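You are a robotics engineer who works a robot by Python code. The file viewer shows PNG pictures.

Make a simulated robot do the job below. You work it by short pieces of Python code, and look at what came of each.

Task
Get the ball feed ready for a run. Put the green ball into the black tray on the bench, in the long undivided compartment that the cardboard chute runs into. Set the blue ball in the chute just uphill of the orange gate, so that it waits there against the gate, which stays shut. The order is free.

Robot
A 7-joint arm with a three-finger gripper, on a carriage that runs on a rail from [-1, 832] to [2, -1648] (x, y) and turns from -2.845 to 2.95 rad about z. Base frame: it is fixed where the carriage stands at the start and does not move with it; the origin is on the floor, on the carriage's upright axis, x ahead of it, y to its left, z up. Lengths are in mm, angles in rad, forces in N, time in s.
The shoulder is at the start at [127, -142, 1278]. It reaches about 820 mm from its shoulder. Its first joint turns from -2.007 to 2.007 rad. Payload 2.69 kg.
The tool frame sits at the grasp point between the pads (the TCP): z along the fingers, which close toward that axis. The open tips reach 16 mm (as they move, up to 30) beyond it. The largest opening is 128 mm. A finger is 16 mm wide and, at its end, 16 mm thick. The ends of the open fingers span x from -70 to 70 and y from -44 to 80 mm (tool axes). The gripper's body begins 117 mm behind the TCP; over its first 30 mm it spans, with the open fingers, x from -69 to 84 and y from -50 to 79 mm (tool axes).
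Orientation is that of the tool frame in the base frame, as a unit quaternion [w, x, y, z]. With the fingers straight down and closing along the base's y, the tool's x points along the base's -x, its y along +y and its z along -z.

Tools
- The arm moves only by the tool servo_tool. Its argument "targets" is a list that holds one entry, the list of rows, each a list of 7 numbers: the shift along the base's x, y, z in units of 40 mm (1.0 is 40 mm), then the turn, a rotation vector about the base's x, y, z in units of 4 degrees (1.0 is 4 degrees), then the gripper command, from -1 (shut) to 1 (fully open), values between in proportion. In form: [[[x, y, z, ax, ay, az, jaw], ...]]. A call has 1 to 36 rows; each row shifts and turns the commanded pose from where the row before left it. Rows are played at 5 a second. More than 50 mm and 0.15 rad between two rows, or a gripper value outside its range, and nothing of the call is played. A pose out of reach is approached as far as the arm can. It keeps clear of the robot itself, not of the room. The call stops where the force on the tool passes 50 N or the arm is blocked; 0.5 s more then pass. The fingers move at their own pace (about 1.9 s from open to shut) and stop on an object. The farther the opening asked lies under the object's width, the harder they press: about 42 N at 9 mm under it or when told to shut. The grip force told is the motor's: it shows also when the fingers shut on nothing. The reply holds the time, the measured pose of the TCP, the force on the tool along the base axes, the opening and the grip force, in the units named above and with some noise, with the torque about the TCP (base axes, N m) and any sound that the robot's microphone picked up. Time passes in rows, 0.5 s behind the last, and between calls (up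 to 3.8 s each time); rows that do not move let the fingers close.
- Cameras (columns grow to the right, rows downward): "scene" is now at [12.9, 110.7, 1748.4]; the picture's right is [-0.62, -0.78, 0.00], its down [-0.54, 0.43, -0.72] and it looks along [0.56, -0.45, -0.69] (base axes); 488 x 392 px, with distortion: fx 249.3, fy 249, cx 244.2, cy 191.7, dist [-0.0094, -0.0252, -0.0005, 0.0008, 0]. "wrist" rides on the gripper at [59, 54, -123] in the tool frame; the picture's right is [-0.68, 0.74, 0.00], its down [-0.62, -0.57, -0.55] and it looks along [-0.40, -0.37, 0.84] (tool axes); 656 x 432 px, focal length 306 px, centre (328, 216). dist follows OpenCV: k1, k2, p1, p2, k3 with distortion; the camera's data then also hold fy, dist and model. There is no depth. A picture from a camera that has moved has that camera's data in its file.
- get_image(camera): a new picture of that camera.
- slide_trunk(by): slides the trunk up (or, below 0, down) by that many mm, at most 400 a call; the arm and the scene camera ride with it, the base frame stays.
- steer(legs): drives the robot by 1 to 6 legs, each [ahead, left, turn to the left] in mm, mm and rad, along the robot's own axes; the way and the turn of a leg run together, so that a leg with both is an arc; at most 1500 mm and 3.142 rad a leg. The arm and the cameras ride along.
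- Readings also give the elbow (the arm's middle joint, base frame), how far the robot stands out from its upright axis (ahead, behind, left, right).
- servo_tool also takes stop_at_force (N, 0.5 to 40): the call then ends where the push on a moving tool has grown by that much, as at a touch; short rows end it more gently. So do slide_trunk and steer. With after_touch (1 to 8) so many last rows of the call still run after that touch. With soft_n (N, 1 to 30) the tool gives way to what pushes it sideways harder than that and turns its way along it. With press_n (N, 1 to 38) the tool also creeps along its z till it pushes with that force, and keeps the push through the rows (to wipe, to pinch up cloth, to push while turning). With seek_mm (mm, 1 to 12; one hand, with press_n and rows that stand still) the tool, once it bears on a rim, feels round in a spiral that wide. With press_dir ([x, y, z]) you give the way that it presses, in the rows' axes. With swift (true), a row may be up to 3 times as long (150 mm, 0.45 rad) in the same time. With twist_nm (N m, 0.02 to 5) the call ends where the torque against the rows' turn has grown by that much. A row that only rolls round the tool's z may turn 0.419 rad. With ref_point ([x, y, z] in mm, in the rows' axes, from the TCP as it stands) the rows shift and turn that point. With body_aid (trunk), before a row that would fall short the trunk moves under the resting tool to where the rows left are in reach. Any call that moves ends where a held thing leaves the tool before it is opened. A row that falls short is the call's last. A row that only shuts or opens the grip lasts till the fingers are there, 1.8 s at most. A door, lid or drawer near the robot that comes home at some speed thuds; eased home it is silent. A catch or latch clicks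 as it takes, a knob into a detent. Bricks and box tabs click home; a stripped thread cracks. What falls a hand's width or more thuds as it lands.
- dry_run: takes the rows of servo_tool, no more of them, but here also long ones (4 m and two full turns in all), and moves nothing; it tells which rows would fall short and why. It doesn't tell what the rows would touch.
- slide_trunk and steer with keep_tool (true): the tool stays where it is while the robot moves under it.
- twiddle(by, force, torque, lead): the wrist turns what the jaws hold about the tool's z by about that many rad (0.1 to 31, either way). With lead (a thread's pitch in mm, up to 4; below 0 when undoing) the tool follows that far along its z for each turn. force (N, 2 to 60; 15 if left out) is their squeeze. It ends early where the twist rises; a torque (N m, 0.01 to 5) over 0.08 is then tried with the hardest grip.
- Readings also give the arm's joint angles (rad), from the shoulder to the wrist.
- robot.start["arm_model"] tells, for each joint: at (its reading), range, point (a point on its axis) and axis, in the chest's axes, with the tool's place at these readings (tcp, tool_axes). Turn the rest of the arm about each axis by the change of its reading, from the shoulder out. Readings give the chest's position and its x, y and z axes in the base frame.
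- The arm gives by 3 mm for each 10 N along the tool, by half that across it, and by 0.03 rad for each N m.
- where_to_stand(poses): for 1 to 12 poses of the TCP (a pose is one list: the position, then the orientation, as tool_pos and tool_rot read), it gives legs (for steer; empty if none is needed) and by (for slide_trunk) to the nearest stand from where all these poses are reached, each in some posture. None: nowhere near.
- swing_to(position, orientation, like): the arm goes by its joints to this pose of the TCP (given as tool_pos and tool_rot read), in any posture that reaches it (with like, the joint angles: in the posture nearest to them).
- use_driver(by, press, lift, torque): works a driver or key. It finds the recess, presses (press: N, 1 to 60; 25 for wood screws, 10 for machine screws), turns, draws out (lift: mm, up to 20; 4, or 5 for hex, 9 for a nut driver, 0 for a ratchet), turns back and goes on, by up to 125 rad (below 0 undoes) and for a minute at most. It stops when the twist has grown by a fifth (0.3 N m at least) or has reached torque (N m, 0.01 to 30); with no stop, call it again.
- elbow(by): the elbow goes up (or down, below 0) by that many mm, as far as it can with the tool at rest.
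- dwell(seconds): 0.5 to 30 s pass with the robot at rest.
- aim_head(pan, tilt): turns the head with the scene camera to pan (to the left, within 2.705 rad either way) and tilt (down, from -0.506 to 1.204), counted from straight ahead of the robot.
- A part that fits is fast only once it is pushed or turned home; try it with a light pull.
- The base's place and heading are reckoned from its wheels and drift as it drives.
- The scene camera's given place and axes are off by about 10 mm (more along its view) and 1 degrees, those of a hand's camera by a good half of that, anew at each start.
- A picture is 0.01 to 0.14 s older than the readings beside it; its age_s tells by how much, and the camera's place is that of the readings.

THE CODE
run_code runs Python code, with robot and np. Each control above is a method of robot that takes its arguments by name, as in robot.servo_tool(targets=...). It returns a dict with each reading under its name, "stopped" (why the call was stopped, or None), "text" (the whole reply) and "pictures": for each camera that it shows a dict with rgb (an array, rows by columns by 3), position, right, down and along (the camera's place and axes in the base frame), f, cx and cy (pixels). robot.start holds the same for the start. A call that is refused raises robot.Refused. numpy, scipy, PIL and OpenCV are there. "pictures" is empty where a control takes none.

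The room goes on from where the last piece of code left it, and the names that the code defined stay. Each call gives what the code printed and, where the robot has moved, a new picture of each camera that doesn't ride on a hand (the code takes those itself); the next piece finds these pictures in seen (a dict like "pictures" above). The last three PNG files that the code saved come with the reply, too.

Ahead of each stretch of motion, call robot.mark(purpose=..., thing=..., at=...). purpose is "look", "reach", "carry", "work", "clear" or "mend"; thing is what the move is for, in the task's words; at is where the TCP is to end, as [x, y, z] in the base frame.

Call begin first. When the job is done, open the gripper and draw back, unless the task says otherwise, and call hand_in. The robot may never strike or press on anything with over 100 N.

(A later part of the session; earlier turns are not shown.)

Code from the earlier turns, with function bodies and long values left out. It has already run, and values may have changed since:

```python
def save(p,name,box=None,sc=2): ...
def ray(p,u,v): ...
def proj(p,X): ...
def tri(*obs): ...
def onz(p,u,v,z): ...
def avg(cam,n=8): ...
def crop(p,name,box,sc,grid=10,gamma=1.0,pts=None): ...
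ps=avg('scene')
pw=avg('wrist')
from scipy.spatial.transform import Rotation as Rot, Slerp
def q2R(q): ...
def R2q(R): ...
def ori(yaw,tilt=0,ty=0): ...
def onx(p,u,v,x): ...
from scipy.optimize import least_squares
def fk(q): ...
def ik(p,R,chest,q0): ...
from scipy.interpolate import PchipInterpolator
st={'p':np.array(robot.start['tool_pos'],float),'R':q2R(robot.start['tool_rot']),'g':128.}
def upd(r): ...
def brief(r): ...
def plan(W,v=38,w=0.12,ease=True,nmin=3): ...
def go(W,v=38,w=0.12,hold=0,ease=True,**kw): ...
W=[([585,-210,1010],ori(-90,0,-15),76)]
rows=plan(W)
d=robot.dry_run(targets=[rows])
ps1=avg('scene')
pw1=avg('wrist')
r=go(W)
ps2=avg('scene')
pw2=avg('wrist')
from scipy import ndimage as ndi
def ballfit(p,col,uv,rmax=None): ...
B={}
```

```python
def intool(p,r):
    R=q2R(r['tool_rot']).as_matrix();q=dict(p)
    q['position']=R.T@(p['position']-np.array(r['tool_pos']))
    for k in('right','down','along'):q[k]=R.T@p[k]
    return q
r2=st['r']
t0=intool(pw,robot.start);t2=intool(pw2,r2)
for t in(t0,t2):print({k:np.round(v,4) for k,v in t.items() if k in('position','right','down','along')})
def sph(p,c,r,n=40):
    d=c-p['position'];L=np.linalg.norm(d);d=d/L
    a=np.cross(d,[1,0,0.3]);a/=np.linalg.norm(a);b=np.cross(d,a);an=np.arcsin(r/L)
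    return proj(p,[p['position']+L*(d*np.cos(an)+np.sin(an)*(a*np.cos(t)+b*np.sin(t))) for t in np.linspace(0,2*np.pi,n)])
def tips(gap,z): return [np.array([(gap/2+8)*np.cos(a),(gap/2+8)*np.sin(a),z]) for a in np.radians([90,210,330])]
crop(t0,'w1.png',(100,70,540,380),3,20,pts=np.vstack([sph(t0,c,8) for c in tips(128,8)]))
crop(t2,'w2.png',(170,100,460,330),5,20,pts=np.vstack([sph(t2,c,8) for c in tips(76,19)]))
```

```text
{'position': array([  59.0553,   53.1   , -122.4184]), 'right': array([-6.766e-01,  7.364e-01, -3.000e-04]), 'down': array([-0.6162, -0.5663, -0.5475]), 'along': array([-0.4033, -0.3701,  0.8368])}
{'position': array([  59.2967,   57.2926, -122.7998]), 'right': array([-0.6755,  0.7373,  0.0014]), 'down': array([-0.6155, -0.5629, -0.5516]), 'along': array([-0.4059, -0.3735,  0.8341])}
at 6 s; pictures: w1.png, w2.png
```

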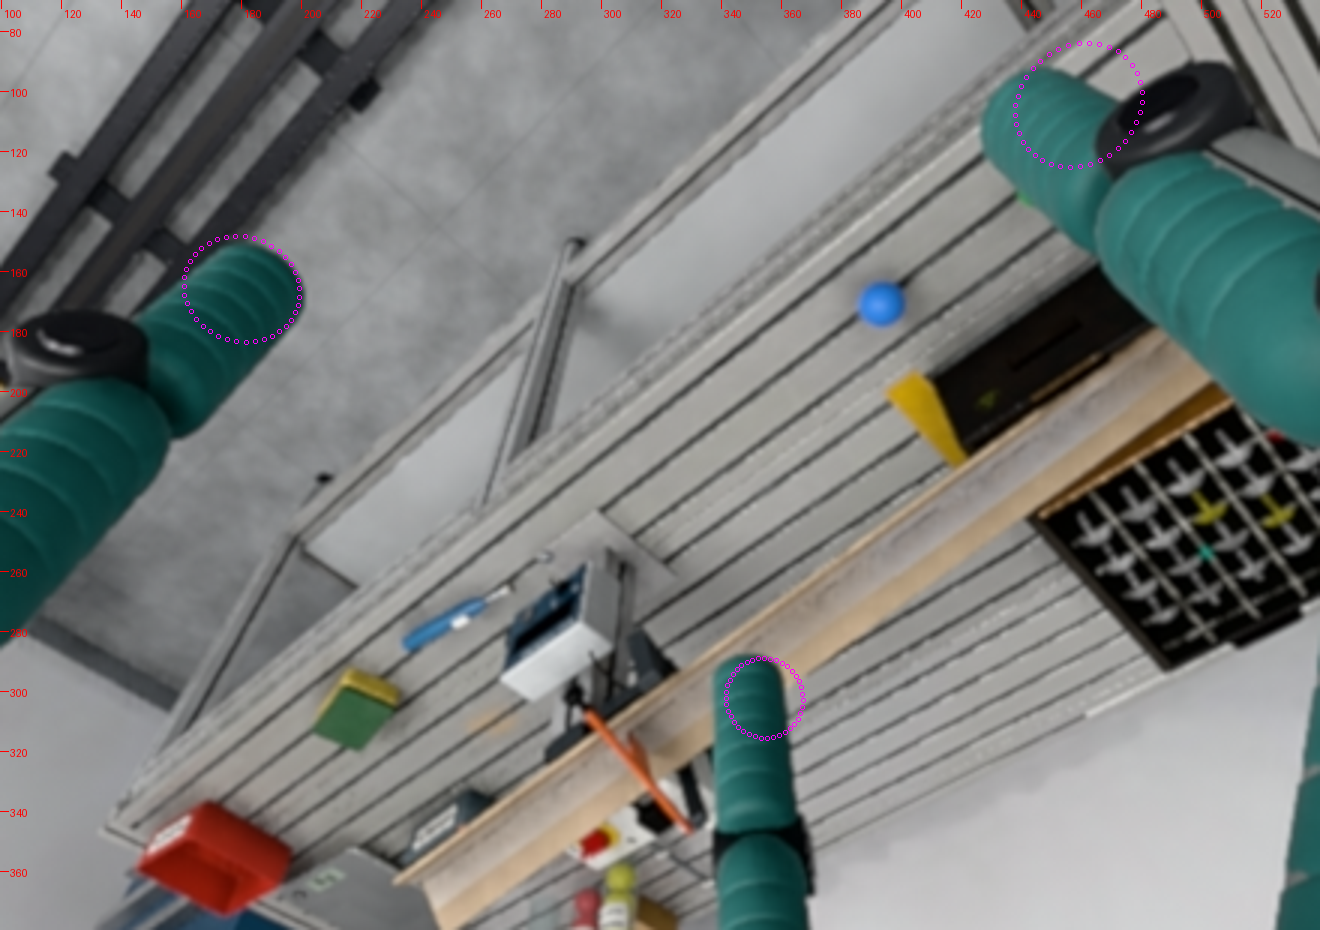

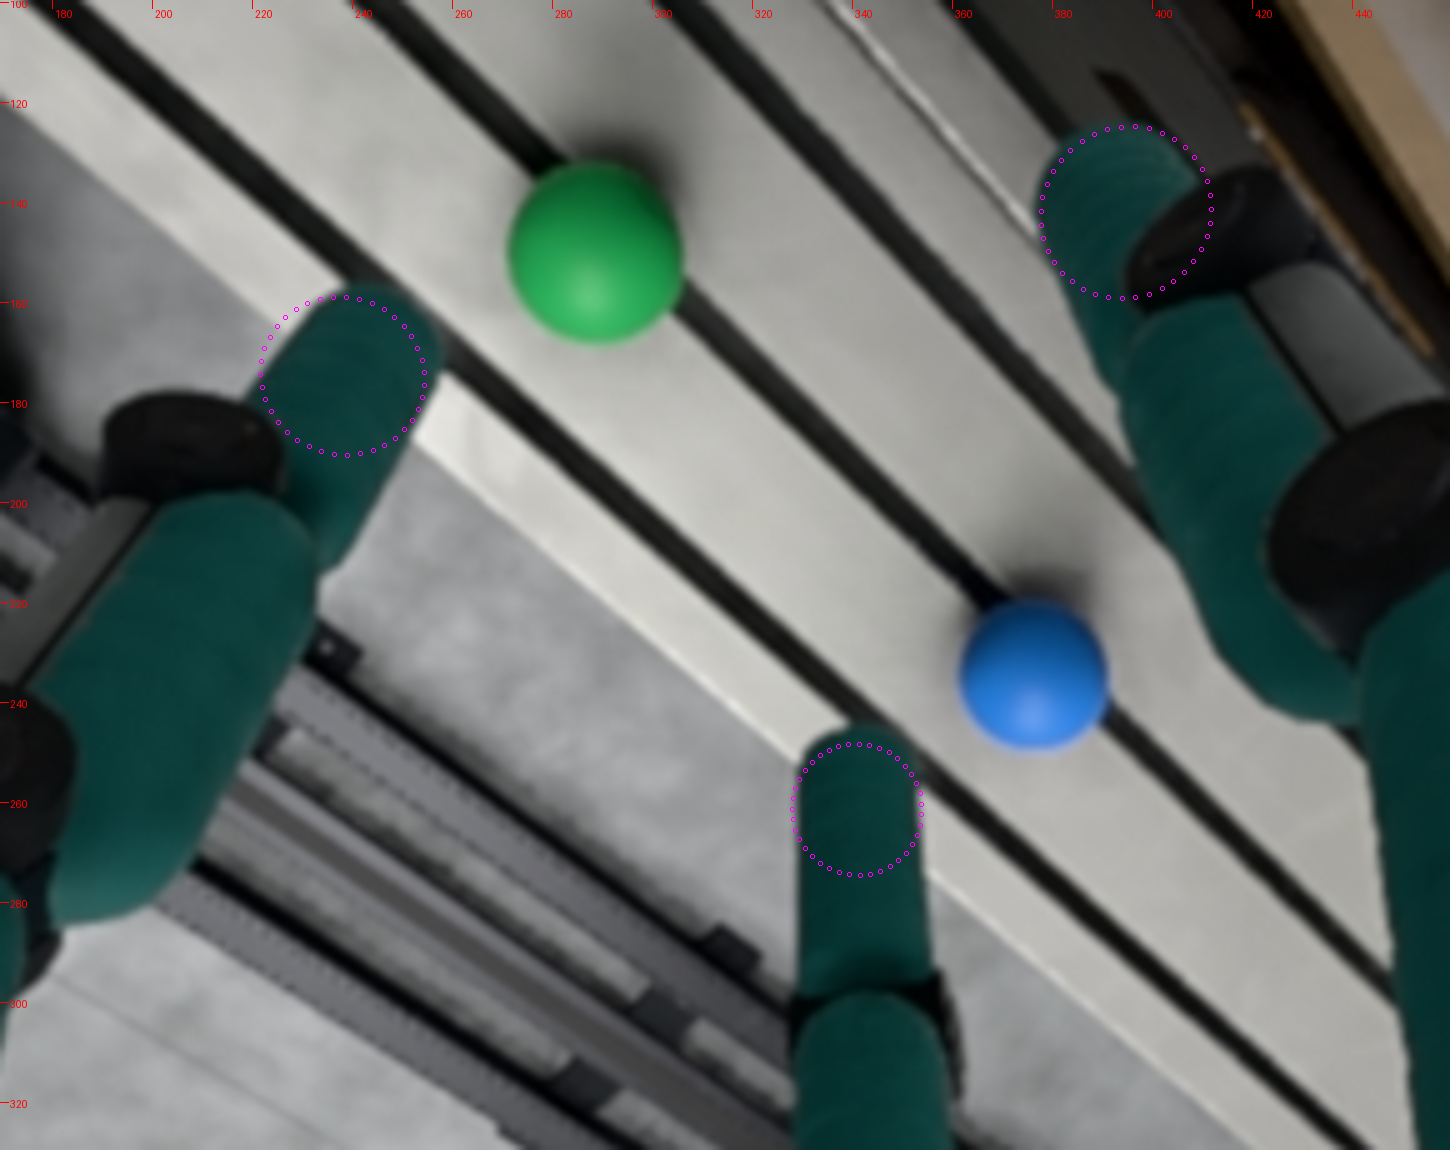

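```python
robot.mark(purpose='reach',thing='green ball',at=[578,-213,810])
r3=go([([574,-212,885],ori(-90,0,-4),76)])
ps3=avg('scene');pw3=avg('wrist');save(pw3,'w.png');crop(ps3,'s.png',(150,140,290,260),8)
```

```text
{'stopped': None, 'clock': 8.0, 'tool_pos': [574.4, -213.1, 886.1], 'tool_rot': [0.025, 0.704, 0.709, 0.024], 'force': [-0.8, -0.1, 0.6], 'finger_gap': 76.2, 'finger_force': 0.1, 'joint angles': [0.311, 0.134, 0.745, 1.789, -0.106, 0.632, 0.911], 'chest position': [0.1, 0.1, 1149.3]}
  > joints allow a turn about the tool's z of: [2.269, -4.014]
err [ 0.4 -1.1  1.1] [-0.1  0.   0.4]
at 8 s; pictures: scene, w.png, s.png
```

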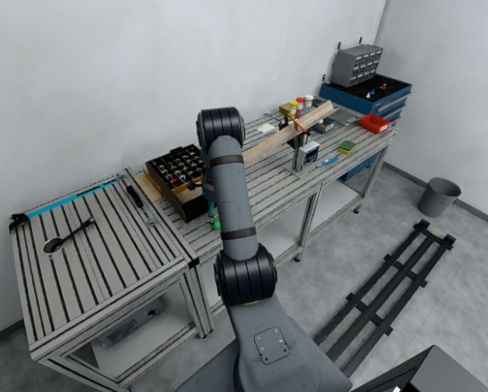

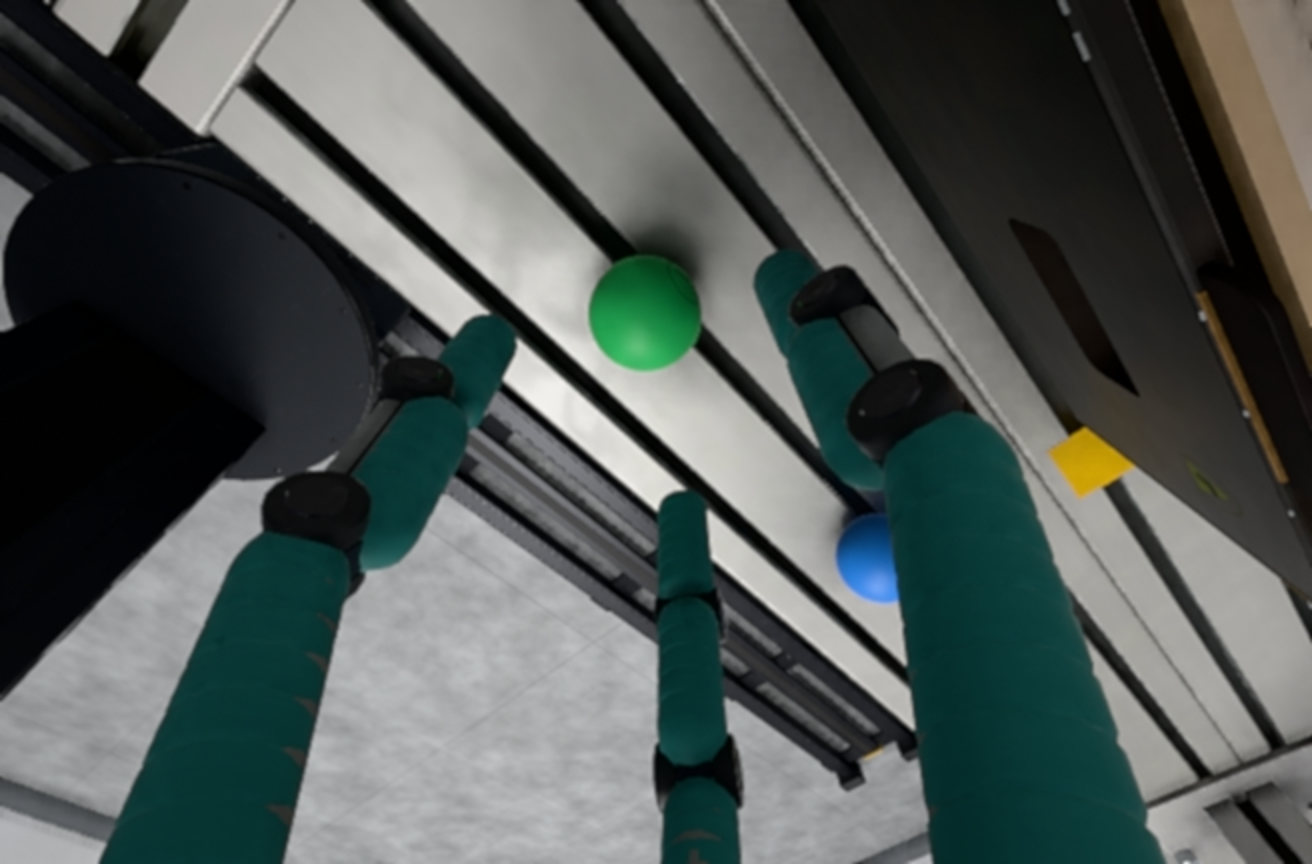

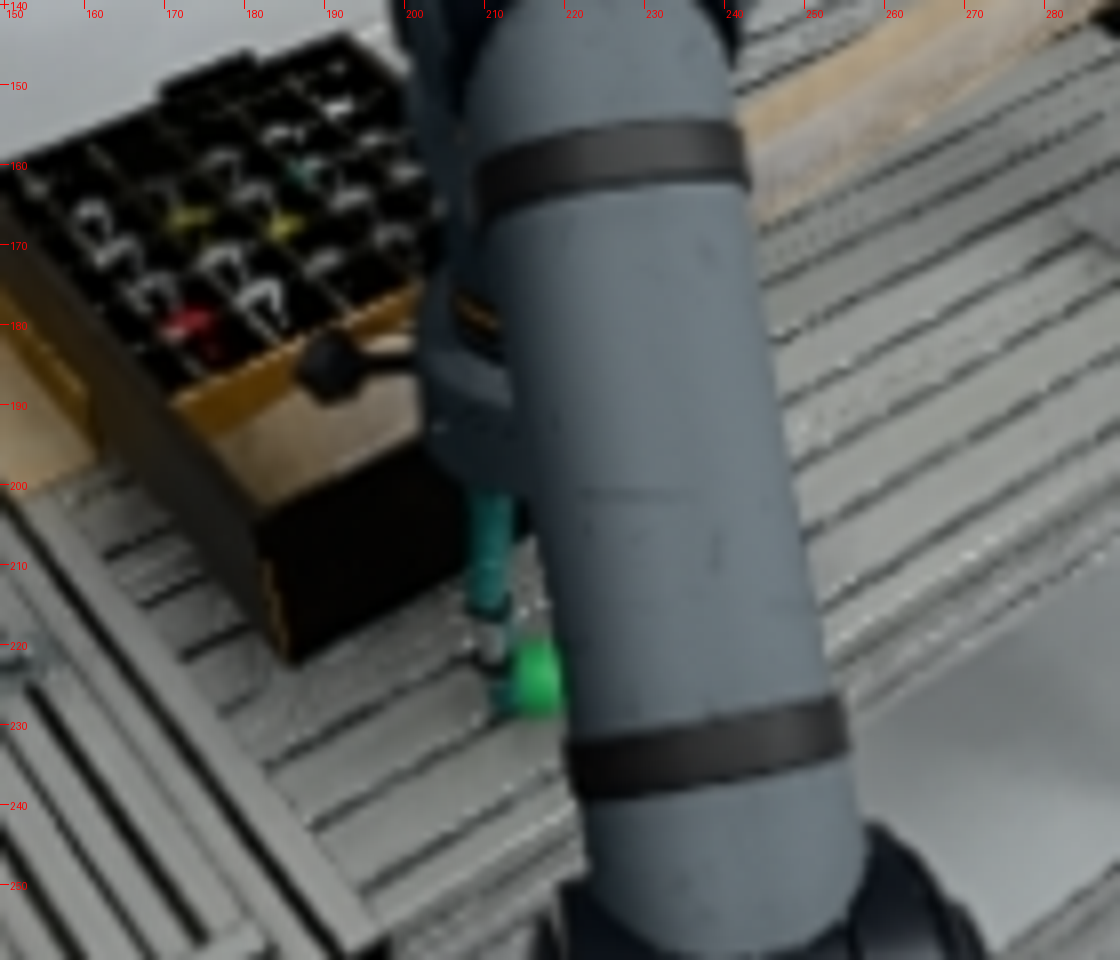

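```python
def ballfit2(p,uv,r0,col='g',arc=(0,360)):
    a=np.asarray(p['rgb'],float)
    cx,cy=uv
    for it in range(2):
        E=[]
        o,d=ray(p,cx,cy)
        C=sph(p,o+d*100,100*np.sin(r0/p['f']),121)[:-1]
        for c in C:
            n=c-[cx,cy];L=np.linalg.norm(n);n/=L
            an=np.degrees(np.arctan2(n[1],n[0]))%360
            if not any(lo<=an<=hi for lo,hi in np.reshape(arc,(-1,2))):continue
            rr=np.arange(L-3.5,L+3.5,.05)
            pr=np.array([ndi.map_coordinates(a[...,k],[cy+rr*n[1],cx+rr*n[0]],order=1) for k in range(3)])
            g=ndi.gaussian_filter1d(np.linalg.norm(np.gradient(pr,axis=1),axis=0),10,mode='constant')
            E.append([cx,cy]+rr[np.argmax(g)]*n)
        D=np.array([ray(p,*e)[1] for e in E])
        s=least_squares(lambda x:np.arccos(np.clip(D@ray(p,x[0],x[1])[1],-1,1))*p['f']-x[2],[cx,cy,r0],loss='soft_l1',f_scale=.2,diff_step=1e-4)
        cx,cy,r0=s.x
    o,d=ray(p,cx,cy)
    return s.x[:2].round(2),r0/p['f'],(o+d*20/np.sin(r0/p['f'])).round(1),np.std(s.fun).round(2)
g2=ballfit2(pw2,(288.8,150.3),17);g3=ballfit2(pw3,(322,156),27.5);b2=ballfit2(pw2,(376.2,234.6),14.7);b3=ballfit2(pw3,(440,279),19.5,arc=(100,260))
print(g2,g3,b2,b3,sep='\n')
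print(tri((pw2,*g2[0]),(pw3,*g3[0])),tri((pw2,*b2[0]),(pw3,*b3[0])))
for rad in (18.5,19,19.5,20,20.5,21):
    print(rad,[(ray(p,*g[0])[0]+ray(p,*g[0])[1]*rad/np.sin(g[1])).round(1) for p,g in[(pw2,g2),(pw3,g3),(pw2,b2),(pw3,b3)]])
t3=intool(pw3,r3);print({k:np.round(v,4) for k,v in t3.items() if k in('position','right','down','along')})
for r in (robot.start,r2,r3):
    t,M,_=fk(np.array(r['joint angles']));print(t+r['chest position'],r['tool_pos'])
```

```text
(array([288.85, 150.35]), np.float64(0.05599175001180359), array([ 578.7, -213.7,  792.8]), np.float64(0.67))
(array([322.12, 156.54]), np.float64(0.09054910536995478), array([ 574.4, -212. ,  803.7]), np.float64(0.48))
(array([376.21, 234.45]), np.float64(0.047797591018437446), array([ 578.1, -375.6,  791.9]), np.float64(0.59))
(array([440.84, 277.94]), np.float64(0.06752104579813162), array([ 576.3, -365.8,  810.7]), np.float64(0.64))
(array([ 580.9, -205.7,  829.7]), [1.6, 1.6]) (array([ 579.2, -358.1,  818.5]), [1.4, 1.4])
18.5 [array([ 581. , -208.9,  819.1]), array([ 577.7, -207.5,  819.3]), array([ 580.4, -358.7,  818.2]), array([ 579.5, -349.8,  825.8])]
19 [array([ 580.2, -210.5,  810.3]), array([ 576.6, -209. ,  814.1]), array([ 579.7, -364.4,  809.4]), array([ 578.4, -355.1,  820.8])]
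19.5 [array([ 579.5, -212.1,  801.6]), array([ 575.5, -210.5,  808.9]), array([ 578.9, -370. ,  800.6]), array([ 577.3, -360.4,  815.8])]
20 [array([ 578.7, -213.7,  792.8]), array([ 574.4, -212. ,  803.7]), array([ 578.1, -375.6,  791.9]), array([ 576.3, -365.8,  810.7])]
20.5 [array([ 578. , -215.2,  784.1]), array([ 573.3, -213.5,  798.4]), array([ 577.3, -381.3,  783.1]), array([ 575.2, -371.1,  805.7])]
21 [array([ 577.2, -216.8,  775.3]), array([ 572.1, -215. ,  793.2]), array([ 576.6, -386.9,  774.3]), array([ 574.1, -376.5,  800.7])]
{'position': array([  60.2767,   53.6383, -122.479 ]), 'right': array([-0.6767,  0.7363, -0.002 ]), 'down': array([-0.6151, -0.5668, -0.548 ]), 'along': array([-0.4046, -0.3696,  0.8365])}
[ 294.83420013 -313.11566981 1390.32403845] [295.5, -312.4, 1390.8]
[ 586.20543936 -209.4051613  1010.09668764] [585.5, -208.9, 1009.5]
[ 574.22174021 -212.88560469  886.02891749] [574.4, -213.1, 886.1]
at 8 s; pictures: none, as the robot has not moved
```

```python
robot.mark(purpose='reach',thing='green ball',at=[576.5,-208.5,834])
r4=go([([576.5,-208.5,834],ori(-90,0,-2),64)],v=20,stop_at_force=4)
pw4=avg('wrist');save(pw4,'w.png')
uv=proj(pw4,[577.5,-208,818])[0];print(uv)
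c=ballfit(pw4,'g',uv);g4=ballfit2(pw4,c[0],c[1]*pw4['f']);print(g4)
TM={'position':np.array([59.3,54.2,-122.7]),'right':np.array([-0.6763,0.7366,0]),'down':np.array([-0.6156,-0.5653,-0.549]),'along':np.array([-0.4045,-0.3712,0.8358])}
def tl(p): return {**p,**TM}
for rad in (18,18.5,19,19.5,20):
    print(rad,[(ray(p,*g[0])[0]+ray(p,*g[0])[1]*rad/np.sin(g[1])).round(1) for p,g in[(pw2,g2),(pw3,g3),(pw4,g4),(tl(pw4),g4)]])
```

```text
{'stopped': None, 'clock': 10.5, 'tool_pos': [577.5, -207.0, 833.3], 'tool_rot': [0.013, 0.706, 0.708, 0.013], 'force': [1.0, 0.0, -0.2], 'finger_gap': 63.5, 'finger_force': 0.0, 'joint angles': [0.29, 0.138, 0.901, 1.724, -0.11, 0.559, 0.97], 'chest position': [0.3, 0.0, 1149.3]}
  > joints allow a turn about the tool's z of: [2.269, -4.189]
err [ 1.   1.5 -0.7] [-0.  -0.1  0.2]
[325.863063   200.11644138]
(array([326.73, 200.64]), np.float64(0.11613061795831574), array([ 574.3, -212.5,  808.7]), np.float64(0.78))
18 [array([ 581.8, -207.3,  827.9]), array([ 578.8, -206. ,  824.5]), array([ 579.7, -206.1,  823.8]), array([ 1.8,  0.5, 11.3])]
18.5 [array([ 581. , -208.9,  819.1]), array([ 577.7, -207.5,  819.3]), array([ 578.3, -207.7,  820. ]), array([ 0.2, -0.9, 15. ])]
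19 [array([ 580.2, -210.5,  810.3]), array([ 576.6, -209. ,  814.1]), array([ 577. , -209.3,  816.2]), array([-1.4, -2.4, 18.7])]
19.5 [array([ 579.5, -212.1,  801.6]), array([ 575.5, -210.5,  808.9]), array([ 575.6, -210.9,  812.4]), array([-3. , -3.9, 22.4])]
20 [array([ 578.7, -213.7,  792.8]), array([ 574.4, -212. ,  803.7]), array([ 574.3, -212.5,  808.7]), array([-4.6, -5.4, 26.1])]
at 11 s; pictures: scene, w.png
```

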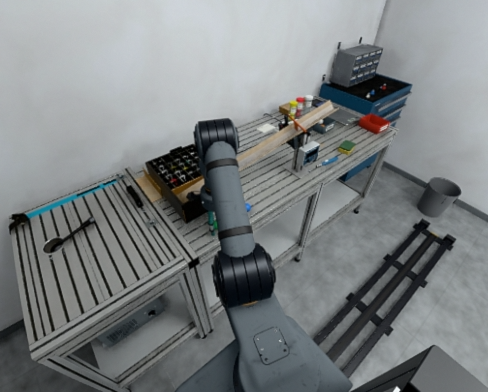

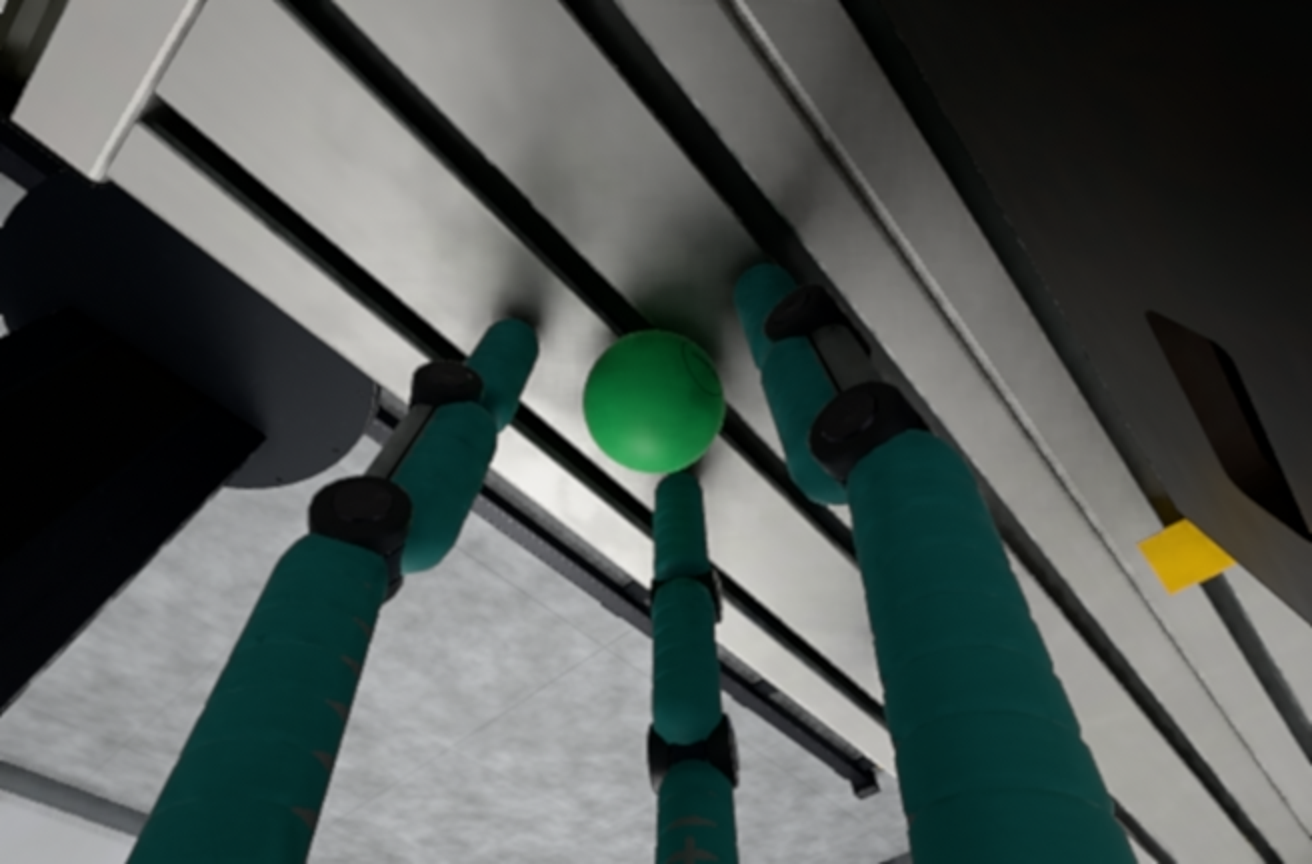

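```python
def grip(g,n=2):
    r=robot.servo_tool(targets=[[[0]*6+[g/64-1]]*n]);upd(r);st['g']=g;brief(r);return r
r5=grip(33)
pw5=avg('wrist');save(pw5,'w.png')
g5=ballfit2(pw5,g4[0],g4[1]*pw5['f']);print(g5)
for rad in (18,18.5,19,19.5,20):
    print(rad,[(ray(p,*g[0])[0]+ray(p,*g[0])[1]*rad/np.sin(g[1])).round(1) for p,g in[(pw5,g5),(tl(pw5),g5)]])
```

```text
{'stopped': None, 'clock': 12.1, 'tool_pos': [577.4, -207.0, 833.4], 'tool_rot': [0.013, 0.706, 0.707, 0.014], 'force': [0.1, -1.0, -0.1], 'finger_gap': 37.2, 'finger_force': 14.8, 'joint angles': [0.29, 0.138, 0.901, 1.724, -0.11, 0.559, 0.97], 'chest position': [0.2, -0.1, 1149.3]}
  > mean force: [-0.12, 0.14, 0.12]
  > joints allow a turn about the tool's z of: [2.269, -4.189]
(array([324.93, 202.13]), np.float64(0.11578364381054411), array([ 572.8, -212.5,  808.8]), np.float64(1.29))
18 [array([ 578.3, -206.1,  823.9]), array([ 1.7, -0.7, 11.3])]
18.5 [array([ 577. , -207.7,  820.1]), array([ 0.1, -2.3, 15. ])]
19 [array([ 575.6, -209.3,  816.3]), array([-1.4, -3.8, 18.7])]
19.5 [array([ 574.2, -210.9,  812.6]), array([-3. , -5.3, 22.4])]
20 [array([ 572.8, -212.5,  808.8]), array([-4.6, -6.8, 26.2])]
at 12 s; pictures: scene, w.png
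```

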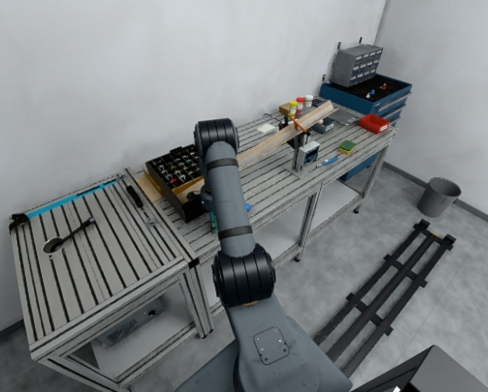

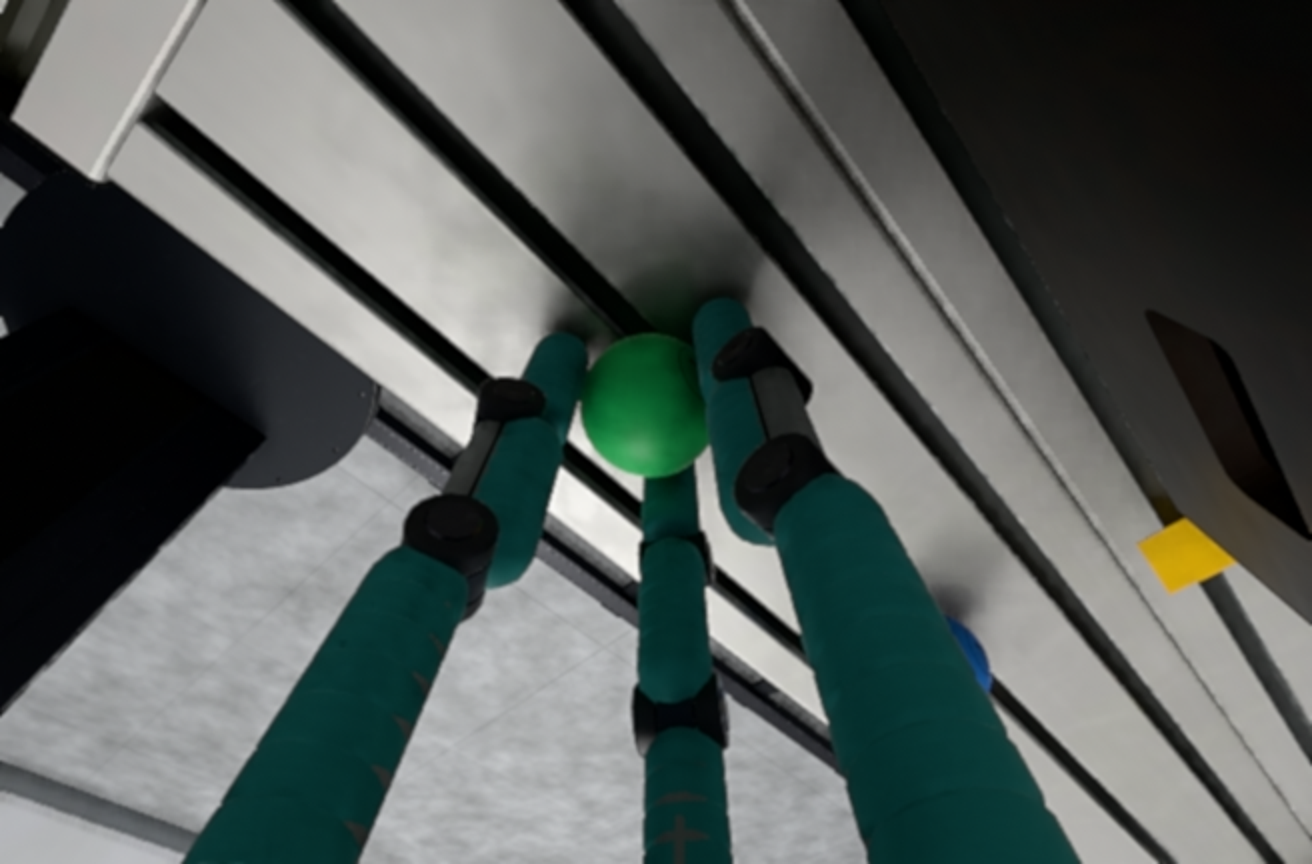

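```python
print('divider end',tri((pw,447,241.3),(pw2,574,123)))
print('slot end',tri((pw,459,176),(pw3,505.5,109.5),(pw4,573,155.5)))
print('handle tab +y',tri((pw,466,187),(pw3,601,146),(pw2,419,120.5)))
print('handle tab -y',tri((pw,443,203),(pw3,642,240),(pw2,455,170)))
def plane(p,a,b):
    o,d1=ray(p,*a);_,d2=ray(p,*b);n=np.cross(d1,d2);n/=np.linalg.norm(n);return n,n@o
def line_at(pl,y):
    A=np.array([[n[0],n[2]] for n,c in pl]);b=np.array([c-n[1]*y for n,c in pl]);x=np.linalg.lstsq(A,b,rcond=None)[0]
    return np.array([x[0],y,x[1]]).round(1),(A@x-b).round(1)
near=[plane(pw,(380,254),(445,207)),plane(pw2,(372,0),(640,431))]
far=[plane(pw,(380,285),(503,197)),plane(pw2,(476,0),(655,305))]
for y in(-120,-200,-350,-750): print(y,line_at(near,y)[0],line_at(far,y)[0])
crop(pw2,'w.png',(340,0,656,432),3,20,gamma=0.7)
```

```text
divider end (array([ 783.9, -358.3,  908.2]), [2.4, 2.4])
slot end (array([ 672.7, -243.1,  857.2]), [6.9, 2.7, 4.2])
handle tab +y (array([ 675.7, -248.4,  911.3]), [2.3, 3.2, 1.0])
handle tab -y (array([ 676. , -306.7,  910.9]), [3.6, 3.1, 0.7])
-120 [ 722.2 -120.   857.7] [ 756.9 -120.   904.6]
-200 [ 708.5 -200.   881.9] [ 747.8 -200.   923.5]
-350 [ 682.9 -350.   927.3] [ 730.7 -350.   958.9]
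-750 [ 614.7 -750.  1048.4] [ 685.  -750.  1053.5]
at 12 s; pictures: w.png
```

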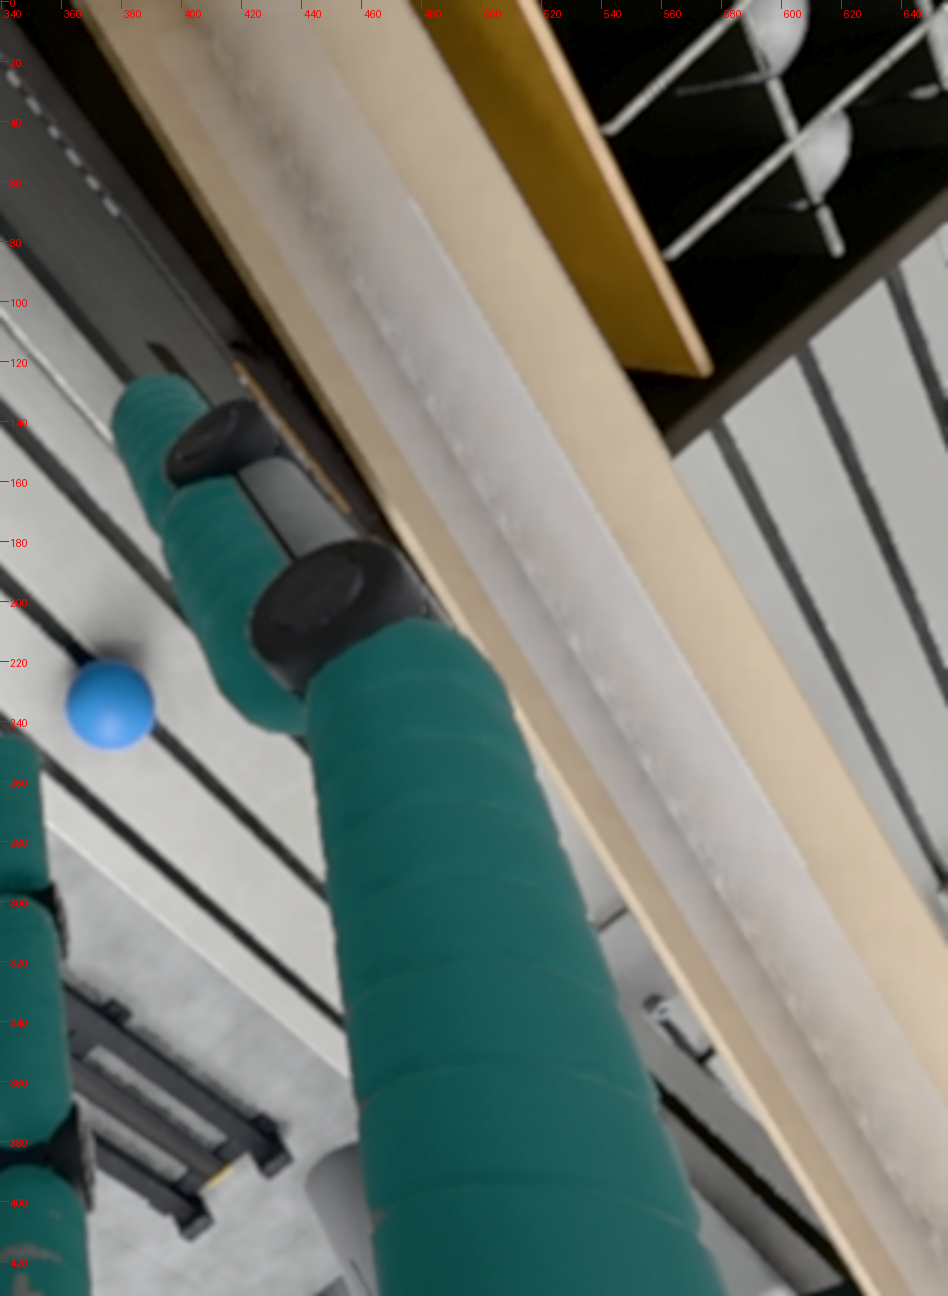

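```python
W=[([585,-203,935],ori(-90,0,-6),33),([645,-183,995],ori(-90,0,-13),33),([708,-160,1000],ori(-90,0,-18),33)]
print(robot.dry_run(targets=[plan(W+[([738,-150,880],ori(-90,0,-15),33)])])['text'])
robot.mark(purpose='carry',thing='green ball',at=[738,-150,885])
r6=go(W,v=32)
ps6=avg('scene');pw6=avg('wrist');crop(pw6,'w.png',(0,0,656,432),2,20,gamma=.75)
```

```text
every row is in reach
{'stopped': None, 'clock': 15.1, 'tool_pos': [707.2, -160.4, 997.9], 'tool_rot': [0.111, 0.7, 0.697, 0.108], 'force': [0.1, -0.1, -0.1], 'finger_gap': 37.2, 'finger_force': 14.4, 'joint angles': [0.216, 0.082, 0.677, 1.412, -0.11, 0.885, 0.965], 'chest position': [0.2, -0.3, 1149.3]}
  > joints allow a turn about the tool's z of: [2.269, -4.189]
err [-0.8 -0.4 -2.1] [-0.2  0.2 -0.3]
at 15 s; pictures: scene, w.png
```

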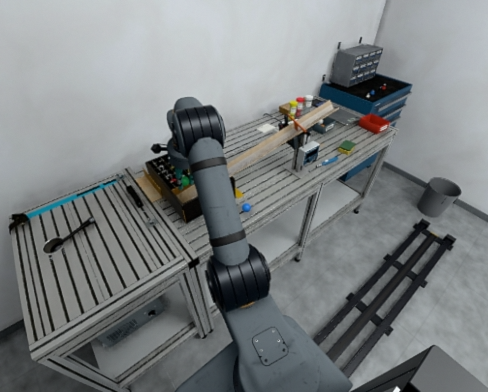

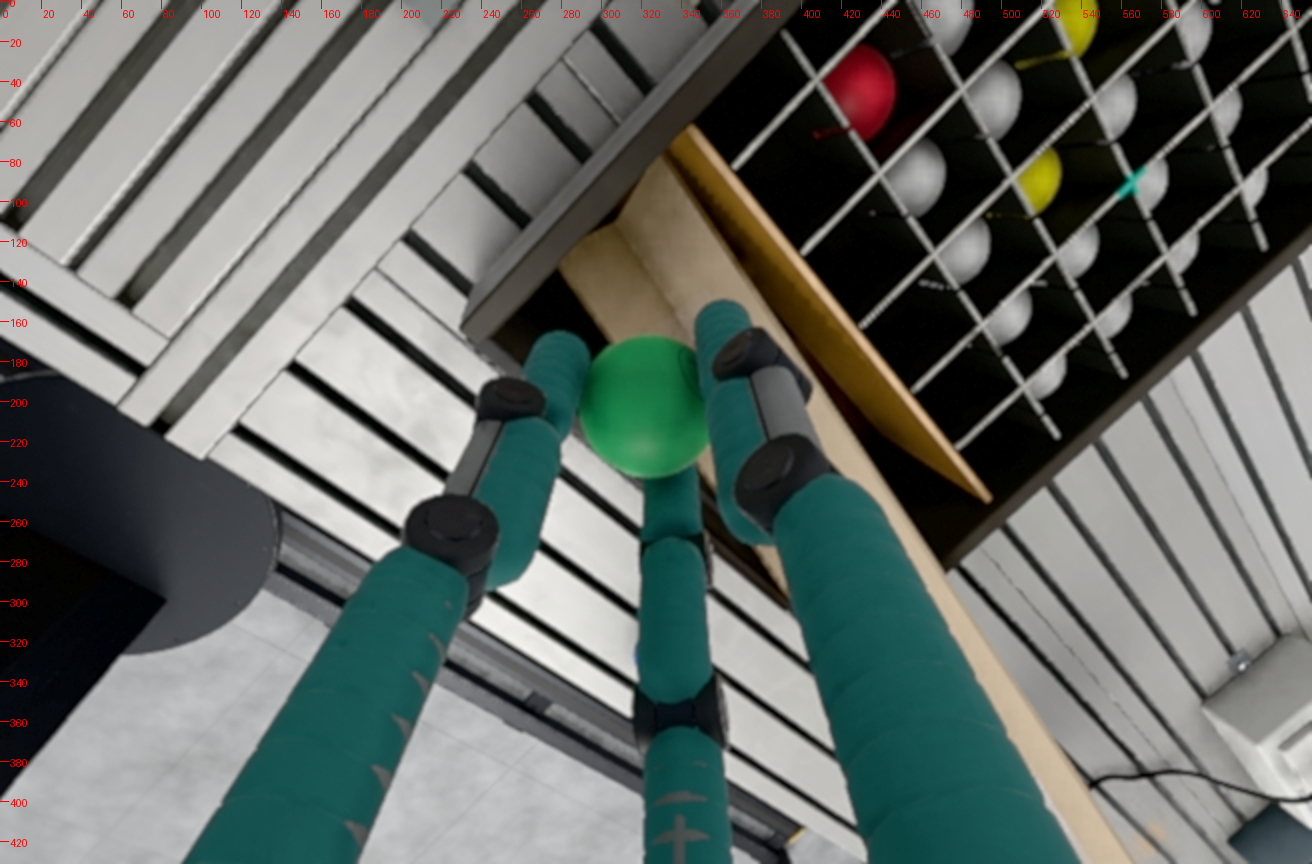

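```python
crop(pw6,'w1.png',(220,40,420,200),6,10,gamma=.6)
crop(pw6,'w2.png',(340,150,600,432),4,20,gamma=.45)
crop(pw3,'w3.png',(500,0,656,300),4,20,gamma=.6)
```

```text
at 15 s; pictures: w1.png, w2.png, w3.png
```

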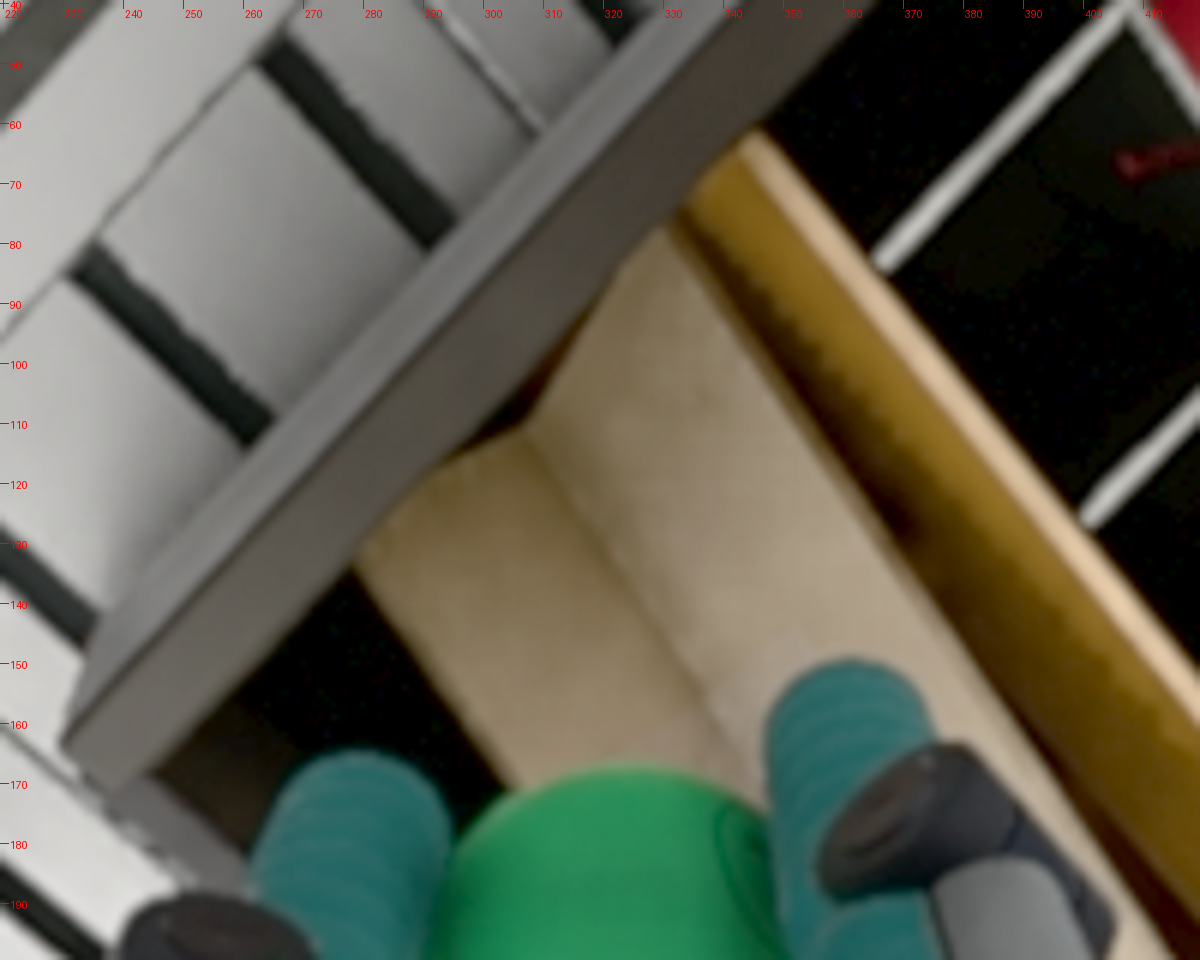

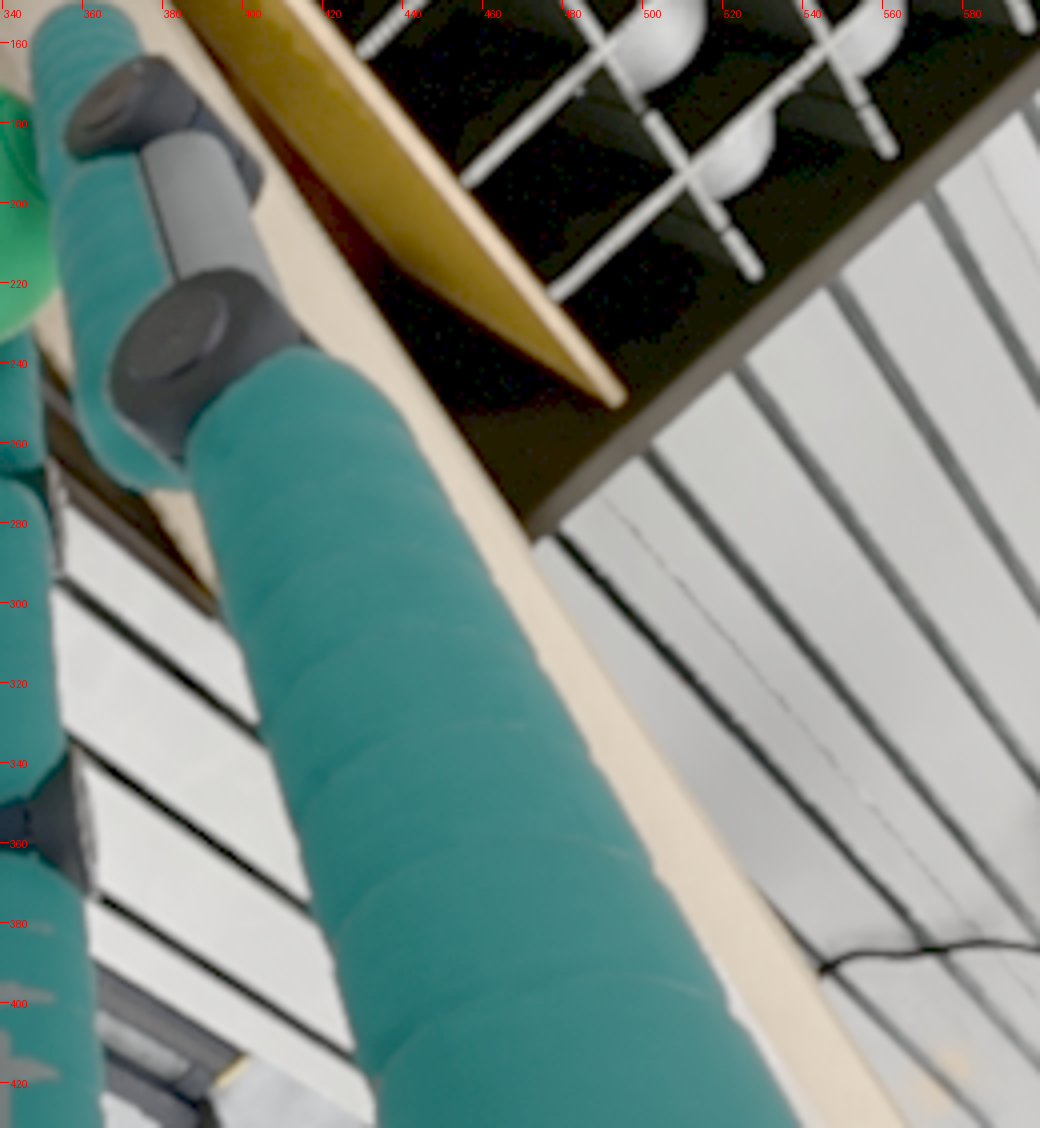

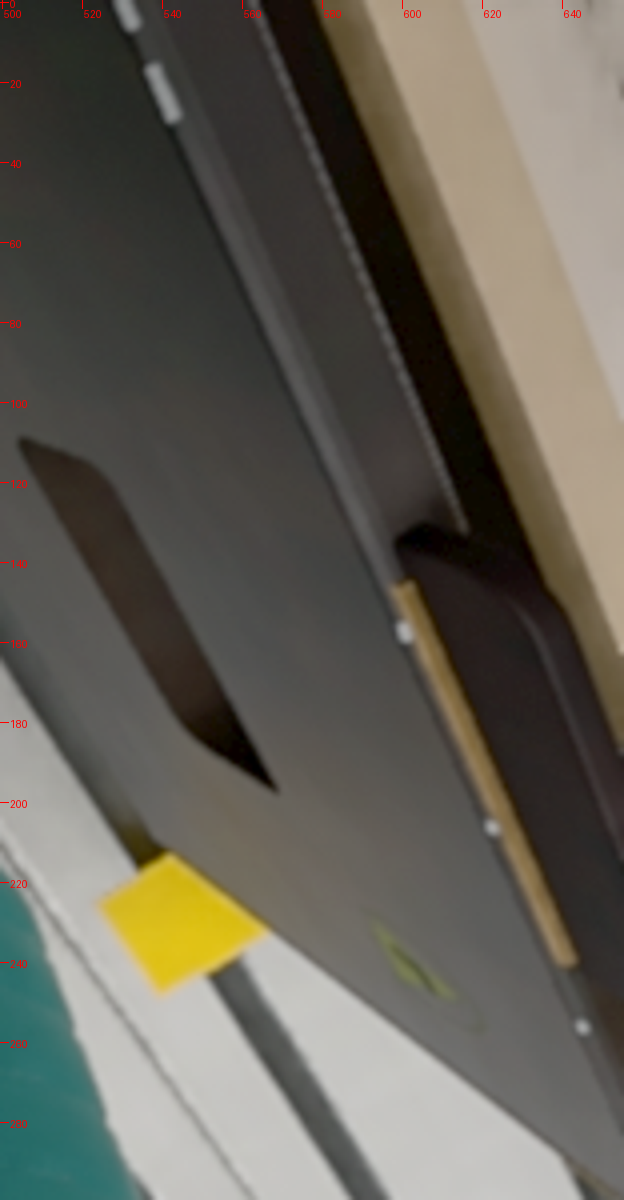

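```python
print('divider end',tri((pw6,494,249),(pw2,574.5,123)))
print('grid end',tri((pw6,528.5,218),(pw2,618.5,83)))
near=[plane(pw6,(280,132),(306,169)),plane(pw2,(372,0),(632,431)),plane(pw3,(590.5,0),(655,163))]
far=[plane(pw6,(330,77),(564,431)),plane(pw2,(476,0),(655,312)),plane(pw,(380,285),(503,197))]
bot=[plane(pw6,(307,110),(338,156)),plane(pw2,(409,15),(645,400))]
for y in(-120,-150,-200,-350,-700): print(y,line_at(near,y),line_at(far,y),line_at(bot,y)[0])
for uv in [(229,163),(245,168),(278,133),(345,61),(333,40)]:print(uv,onz(pw6,*uv,911))
for z in (840,855,870):print(onz(pw6,307,110,z))
```

```text
divider end (array([ 784.6, -360.7,  903.4]), [0.2, 0.2])
grid end (array([ 826.6, -355.2,  909. ]), [0.1, 0.1])
-120 (array([ 723.3, -120. ,  848. ]), array([-1.1,  3.1, -2.1])) (array([ 777.2, -120. ,  878.6]), array([ 0.9, -2.7, -1.9])) [ 756.  -120.   821.3]
-150 (array([ 717.2, -150. ,  858.8]), array([-1.1,  2.9, -2. ])) (array([ 771.2, -150. ,  888.9]), array([ 0.8, -2.4, -1.7])) [ 749.5 -150.   833.6]
-200 (array([ 707.2, -200. ,  876.8]), array([-1. ,  2.7, -1.8])) (array([ 761.2, -200. ,  906.1]), array([ 0.7, -2. , -1.4])) [ 738.7 -200.   854.3]
-350 (array([ 676.9, -350. ,  930.9]), array([-0.7,  1.8, -1.2])) (array([ 731.1, -350. ,  957.6]), array([ 0.3, -0.8, -0.6])) [ 706.3 -350.   916.1]
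-700 (array([ 606.3, -700. , 1057. ]), array([ 0.1, -0.2,  0.1])) (array([ 660.9, -700. , 1077.8]), array([-0.7,  2. ,  1.4])) [ 630.8 -700.  1060.5]
(229, 163) [ 679.5 -119.9  911. ]
(245, 168) [ 684.2 -130.   911. ]
(278, 133) [ 717.9 -130.3  911. ]
(345, 61) [ 783.8 -130.5  911. ]
(333, 40) [ 786.2 -116.   911. ]
[ 749.8 -144.2  840. ]
[ 748.4 -142.1  855. ]
[ 747.  -139.9  870. ]
at 15 s; pictures: none, as the robot has not moved
```

```python
def prof(p,a,b,hw=14):
    a=np.array(a,float);b=np.array(b,float);d=(b-a)/np.linalg.norm(b-a);n=np.array([d[1],-d[0]])
    s=np.linspace(0,1,int(np.linalg.norm(b-a)));t=np.arange(-hw,hw+.01,.125)
    P=a+s[:,None,None]*(b-a)+t[None,:,None]*n
    im=np.asarray(p['rgb'],float)
    return np.stack([ndi.map_coordinates(im[...,k],[P[...,1],P[...,0]],order=1) for k in range(3)],-1)
crop(pw2,'w1.png',(355,0,555,160),6,10,gamma=1)
crop(pw2,'w2.png',(520,250,656,432),6,10,gamma=1)
crop(ps3,'w3.png',(235,90,345,185),11,10,gamma=.8)
```

```text
at 15 s; pictures: w1.png, w2.png, w3.png
```

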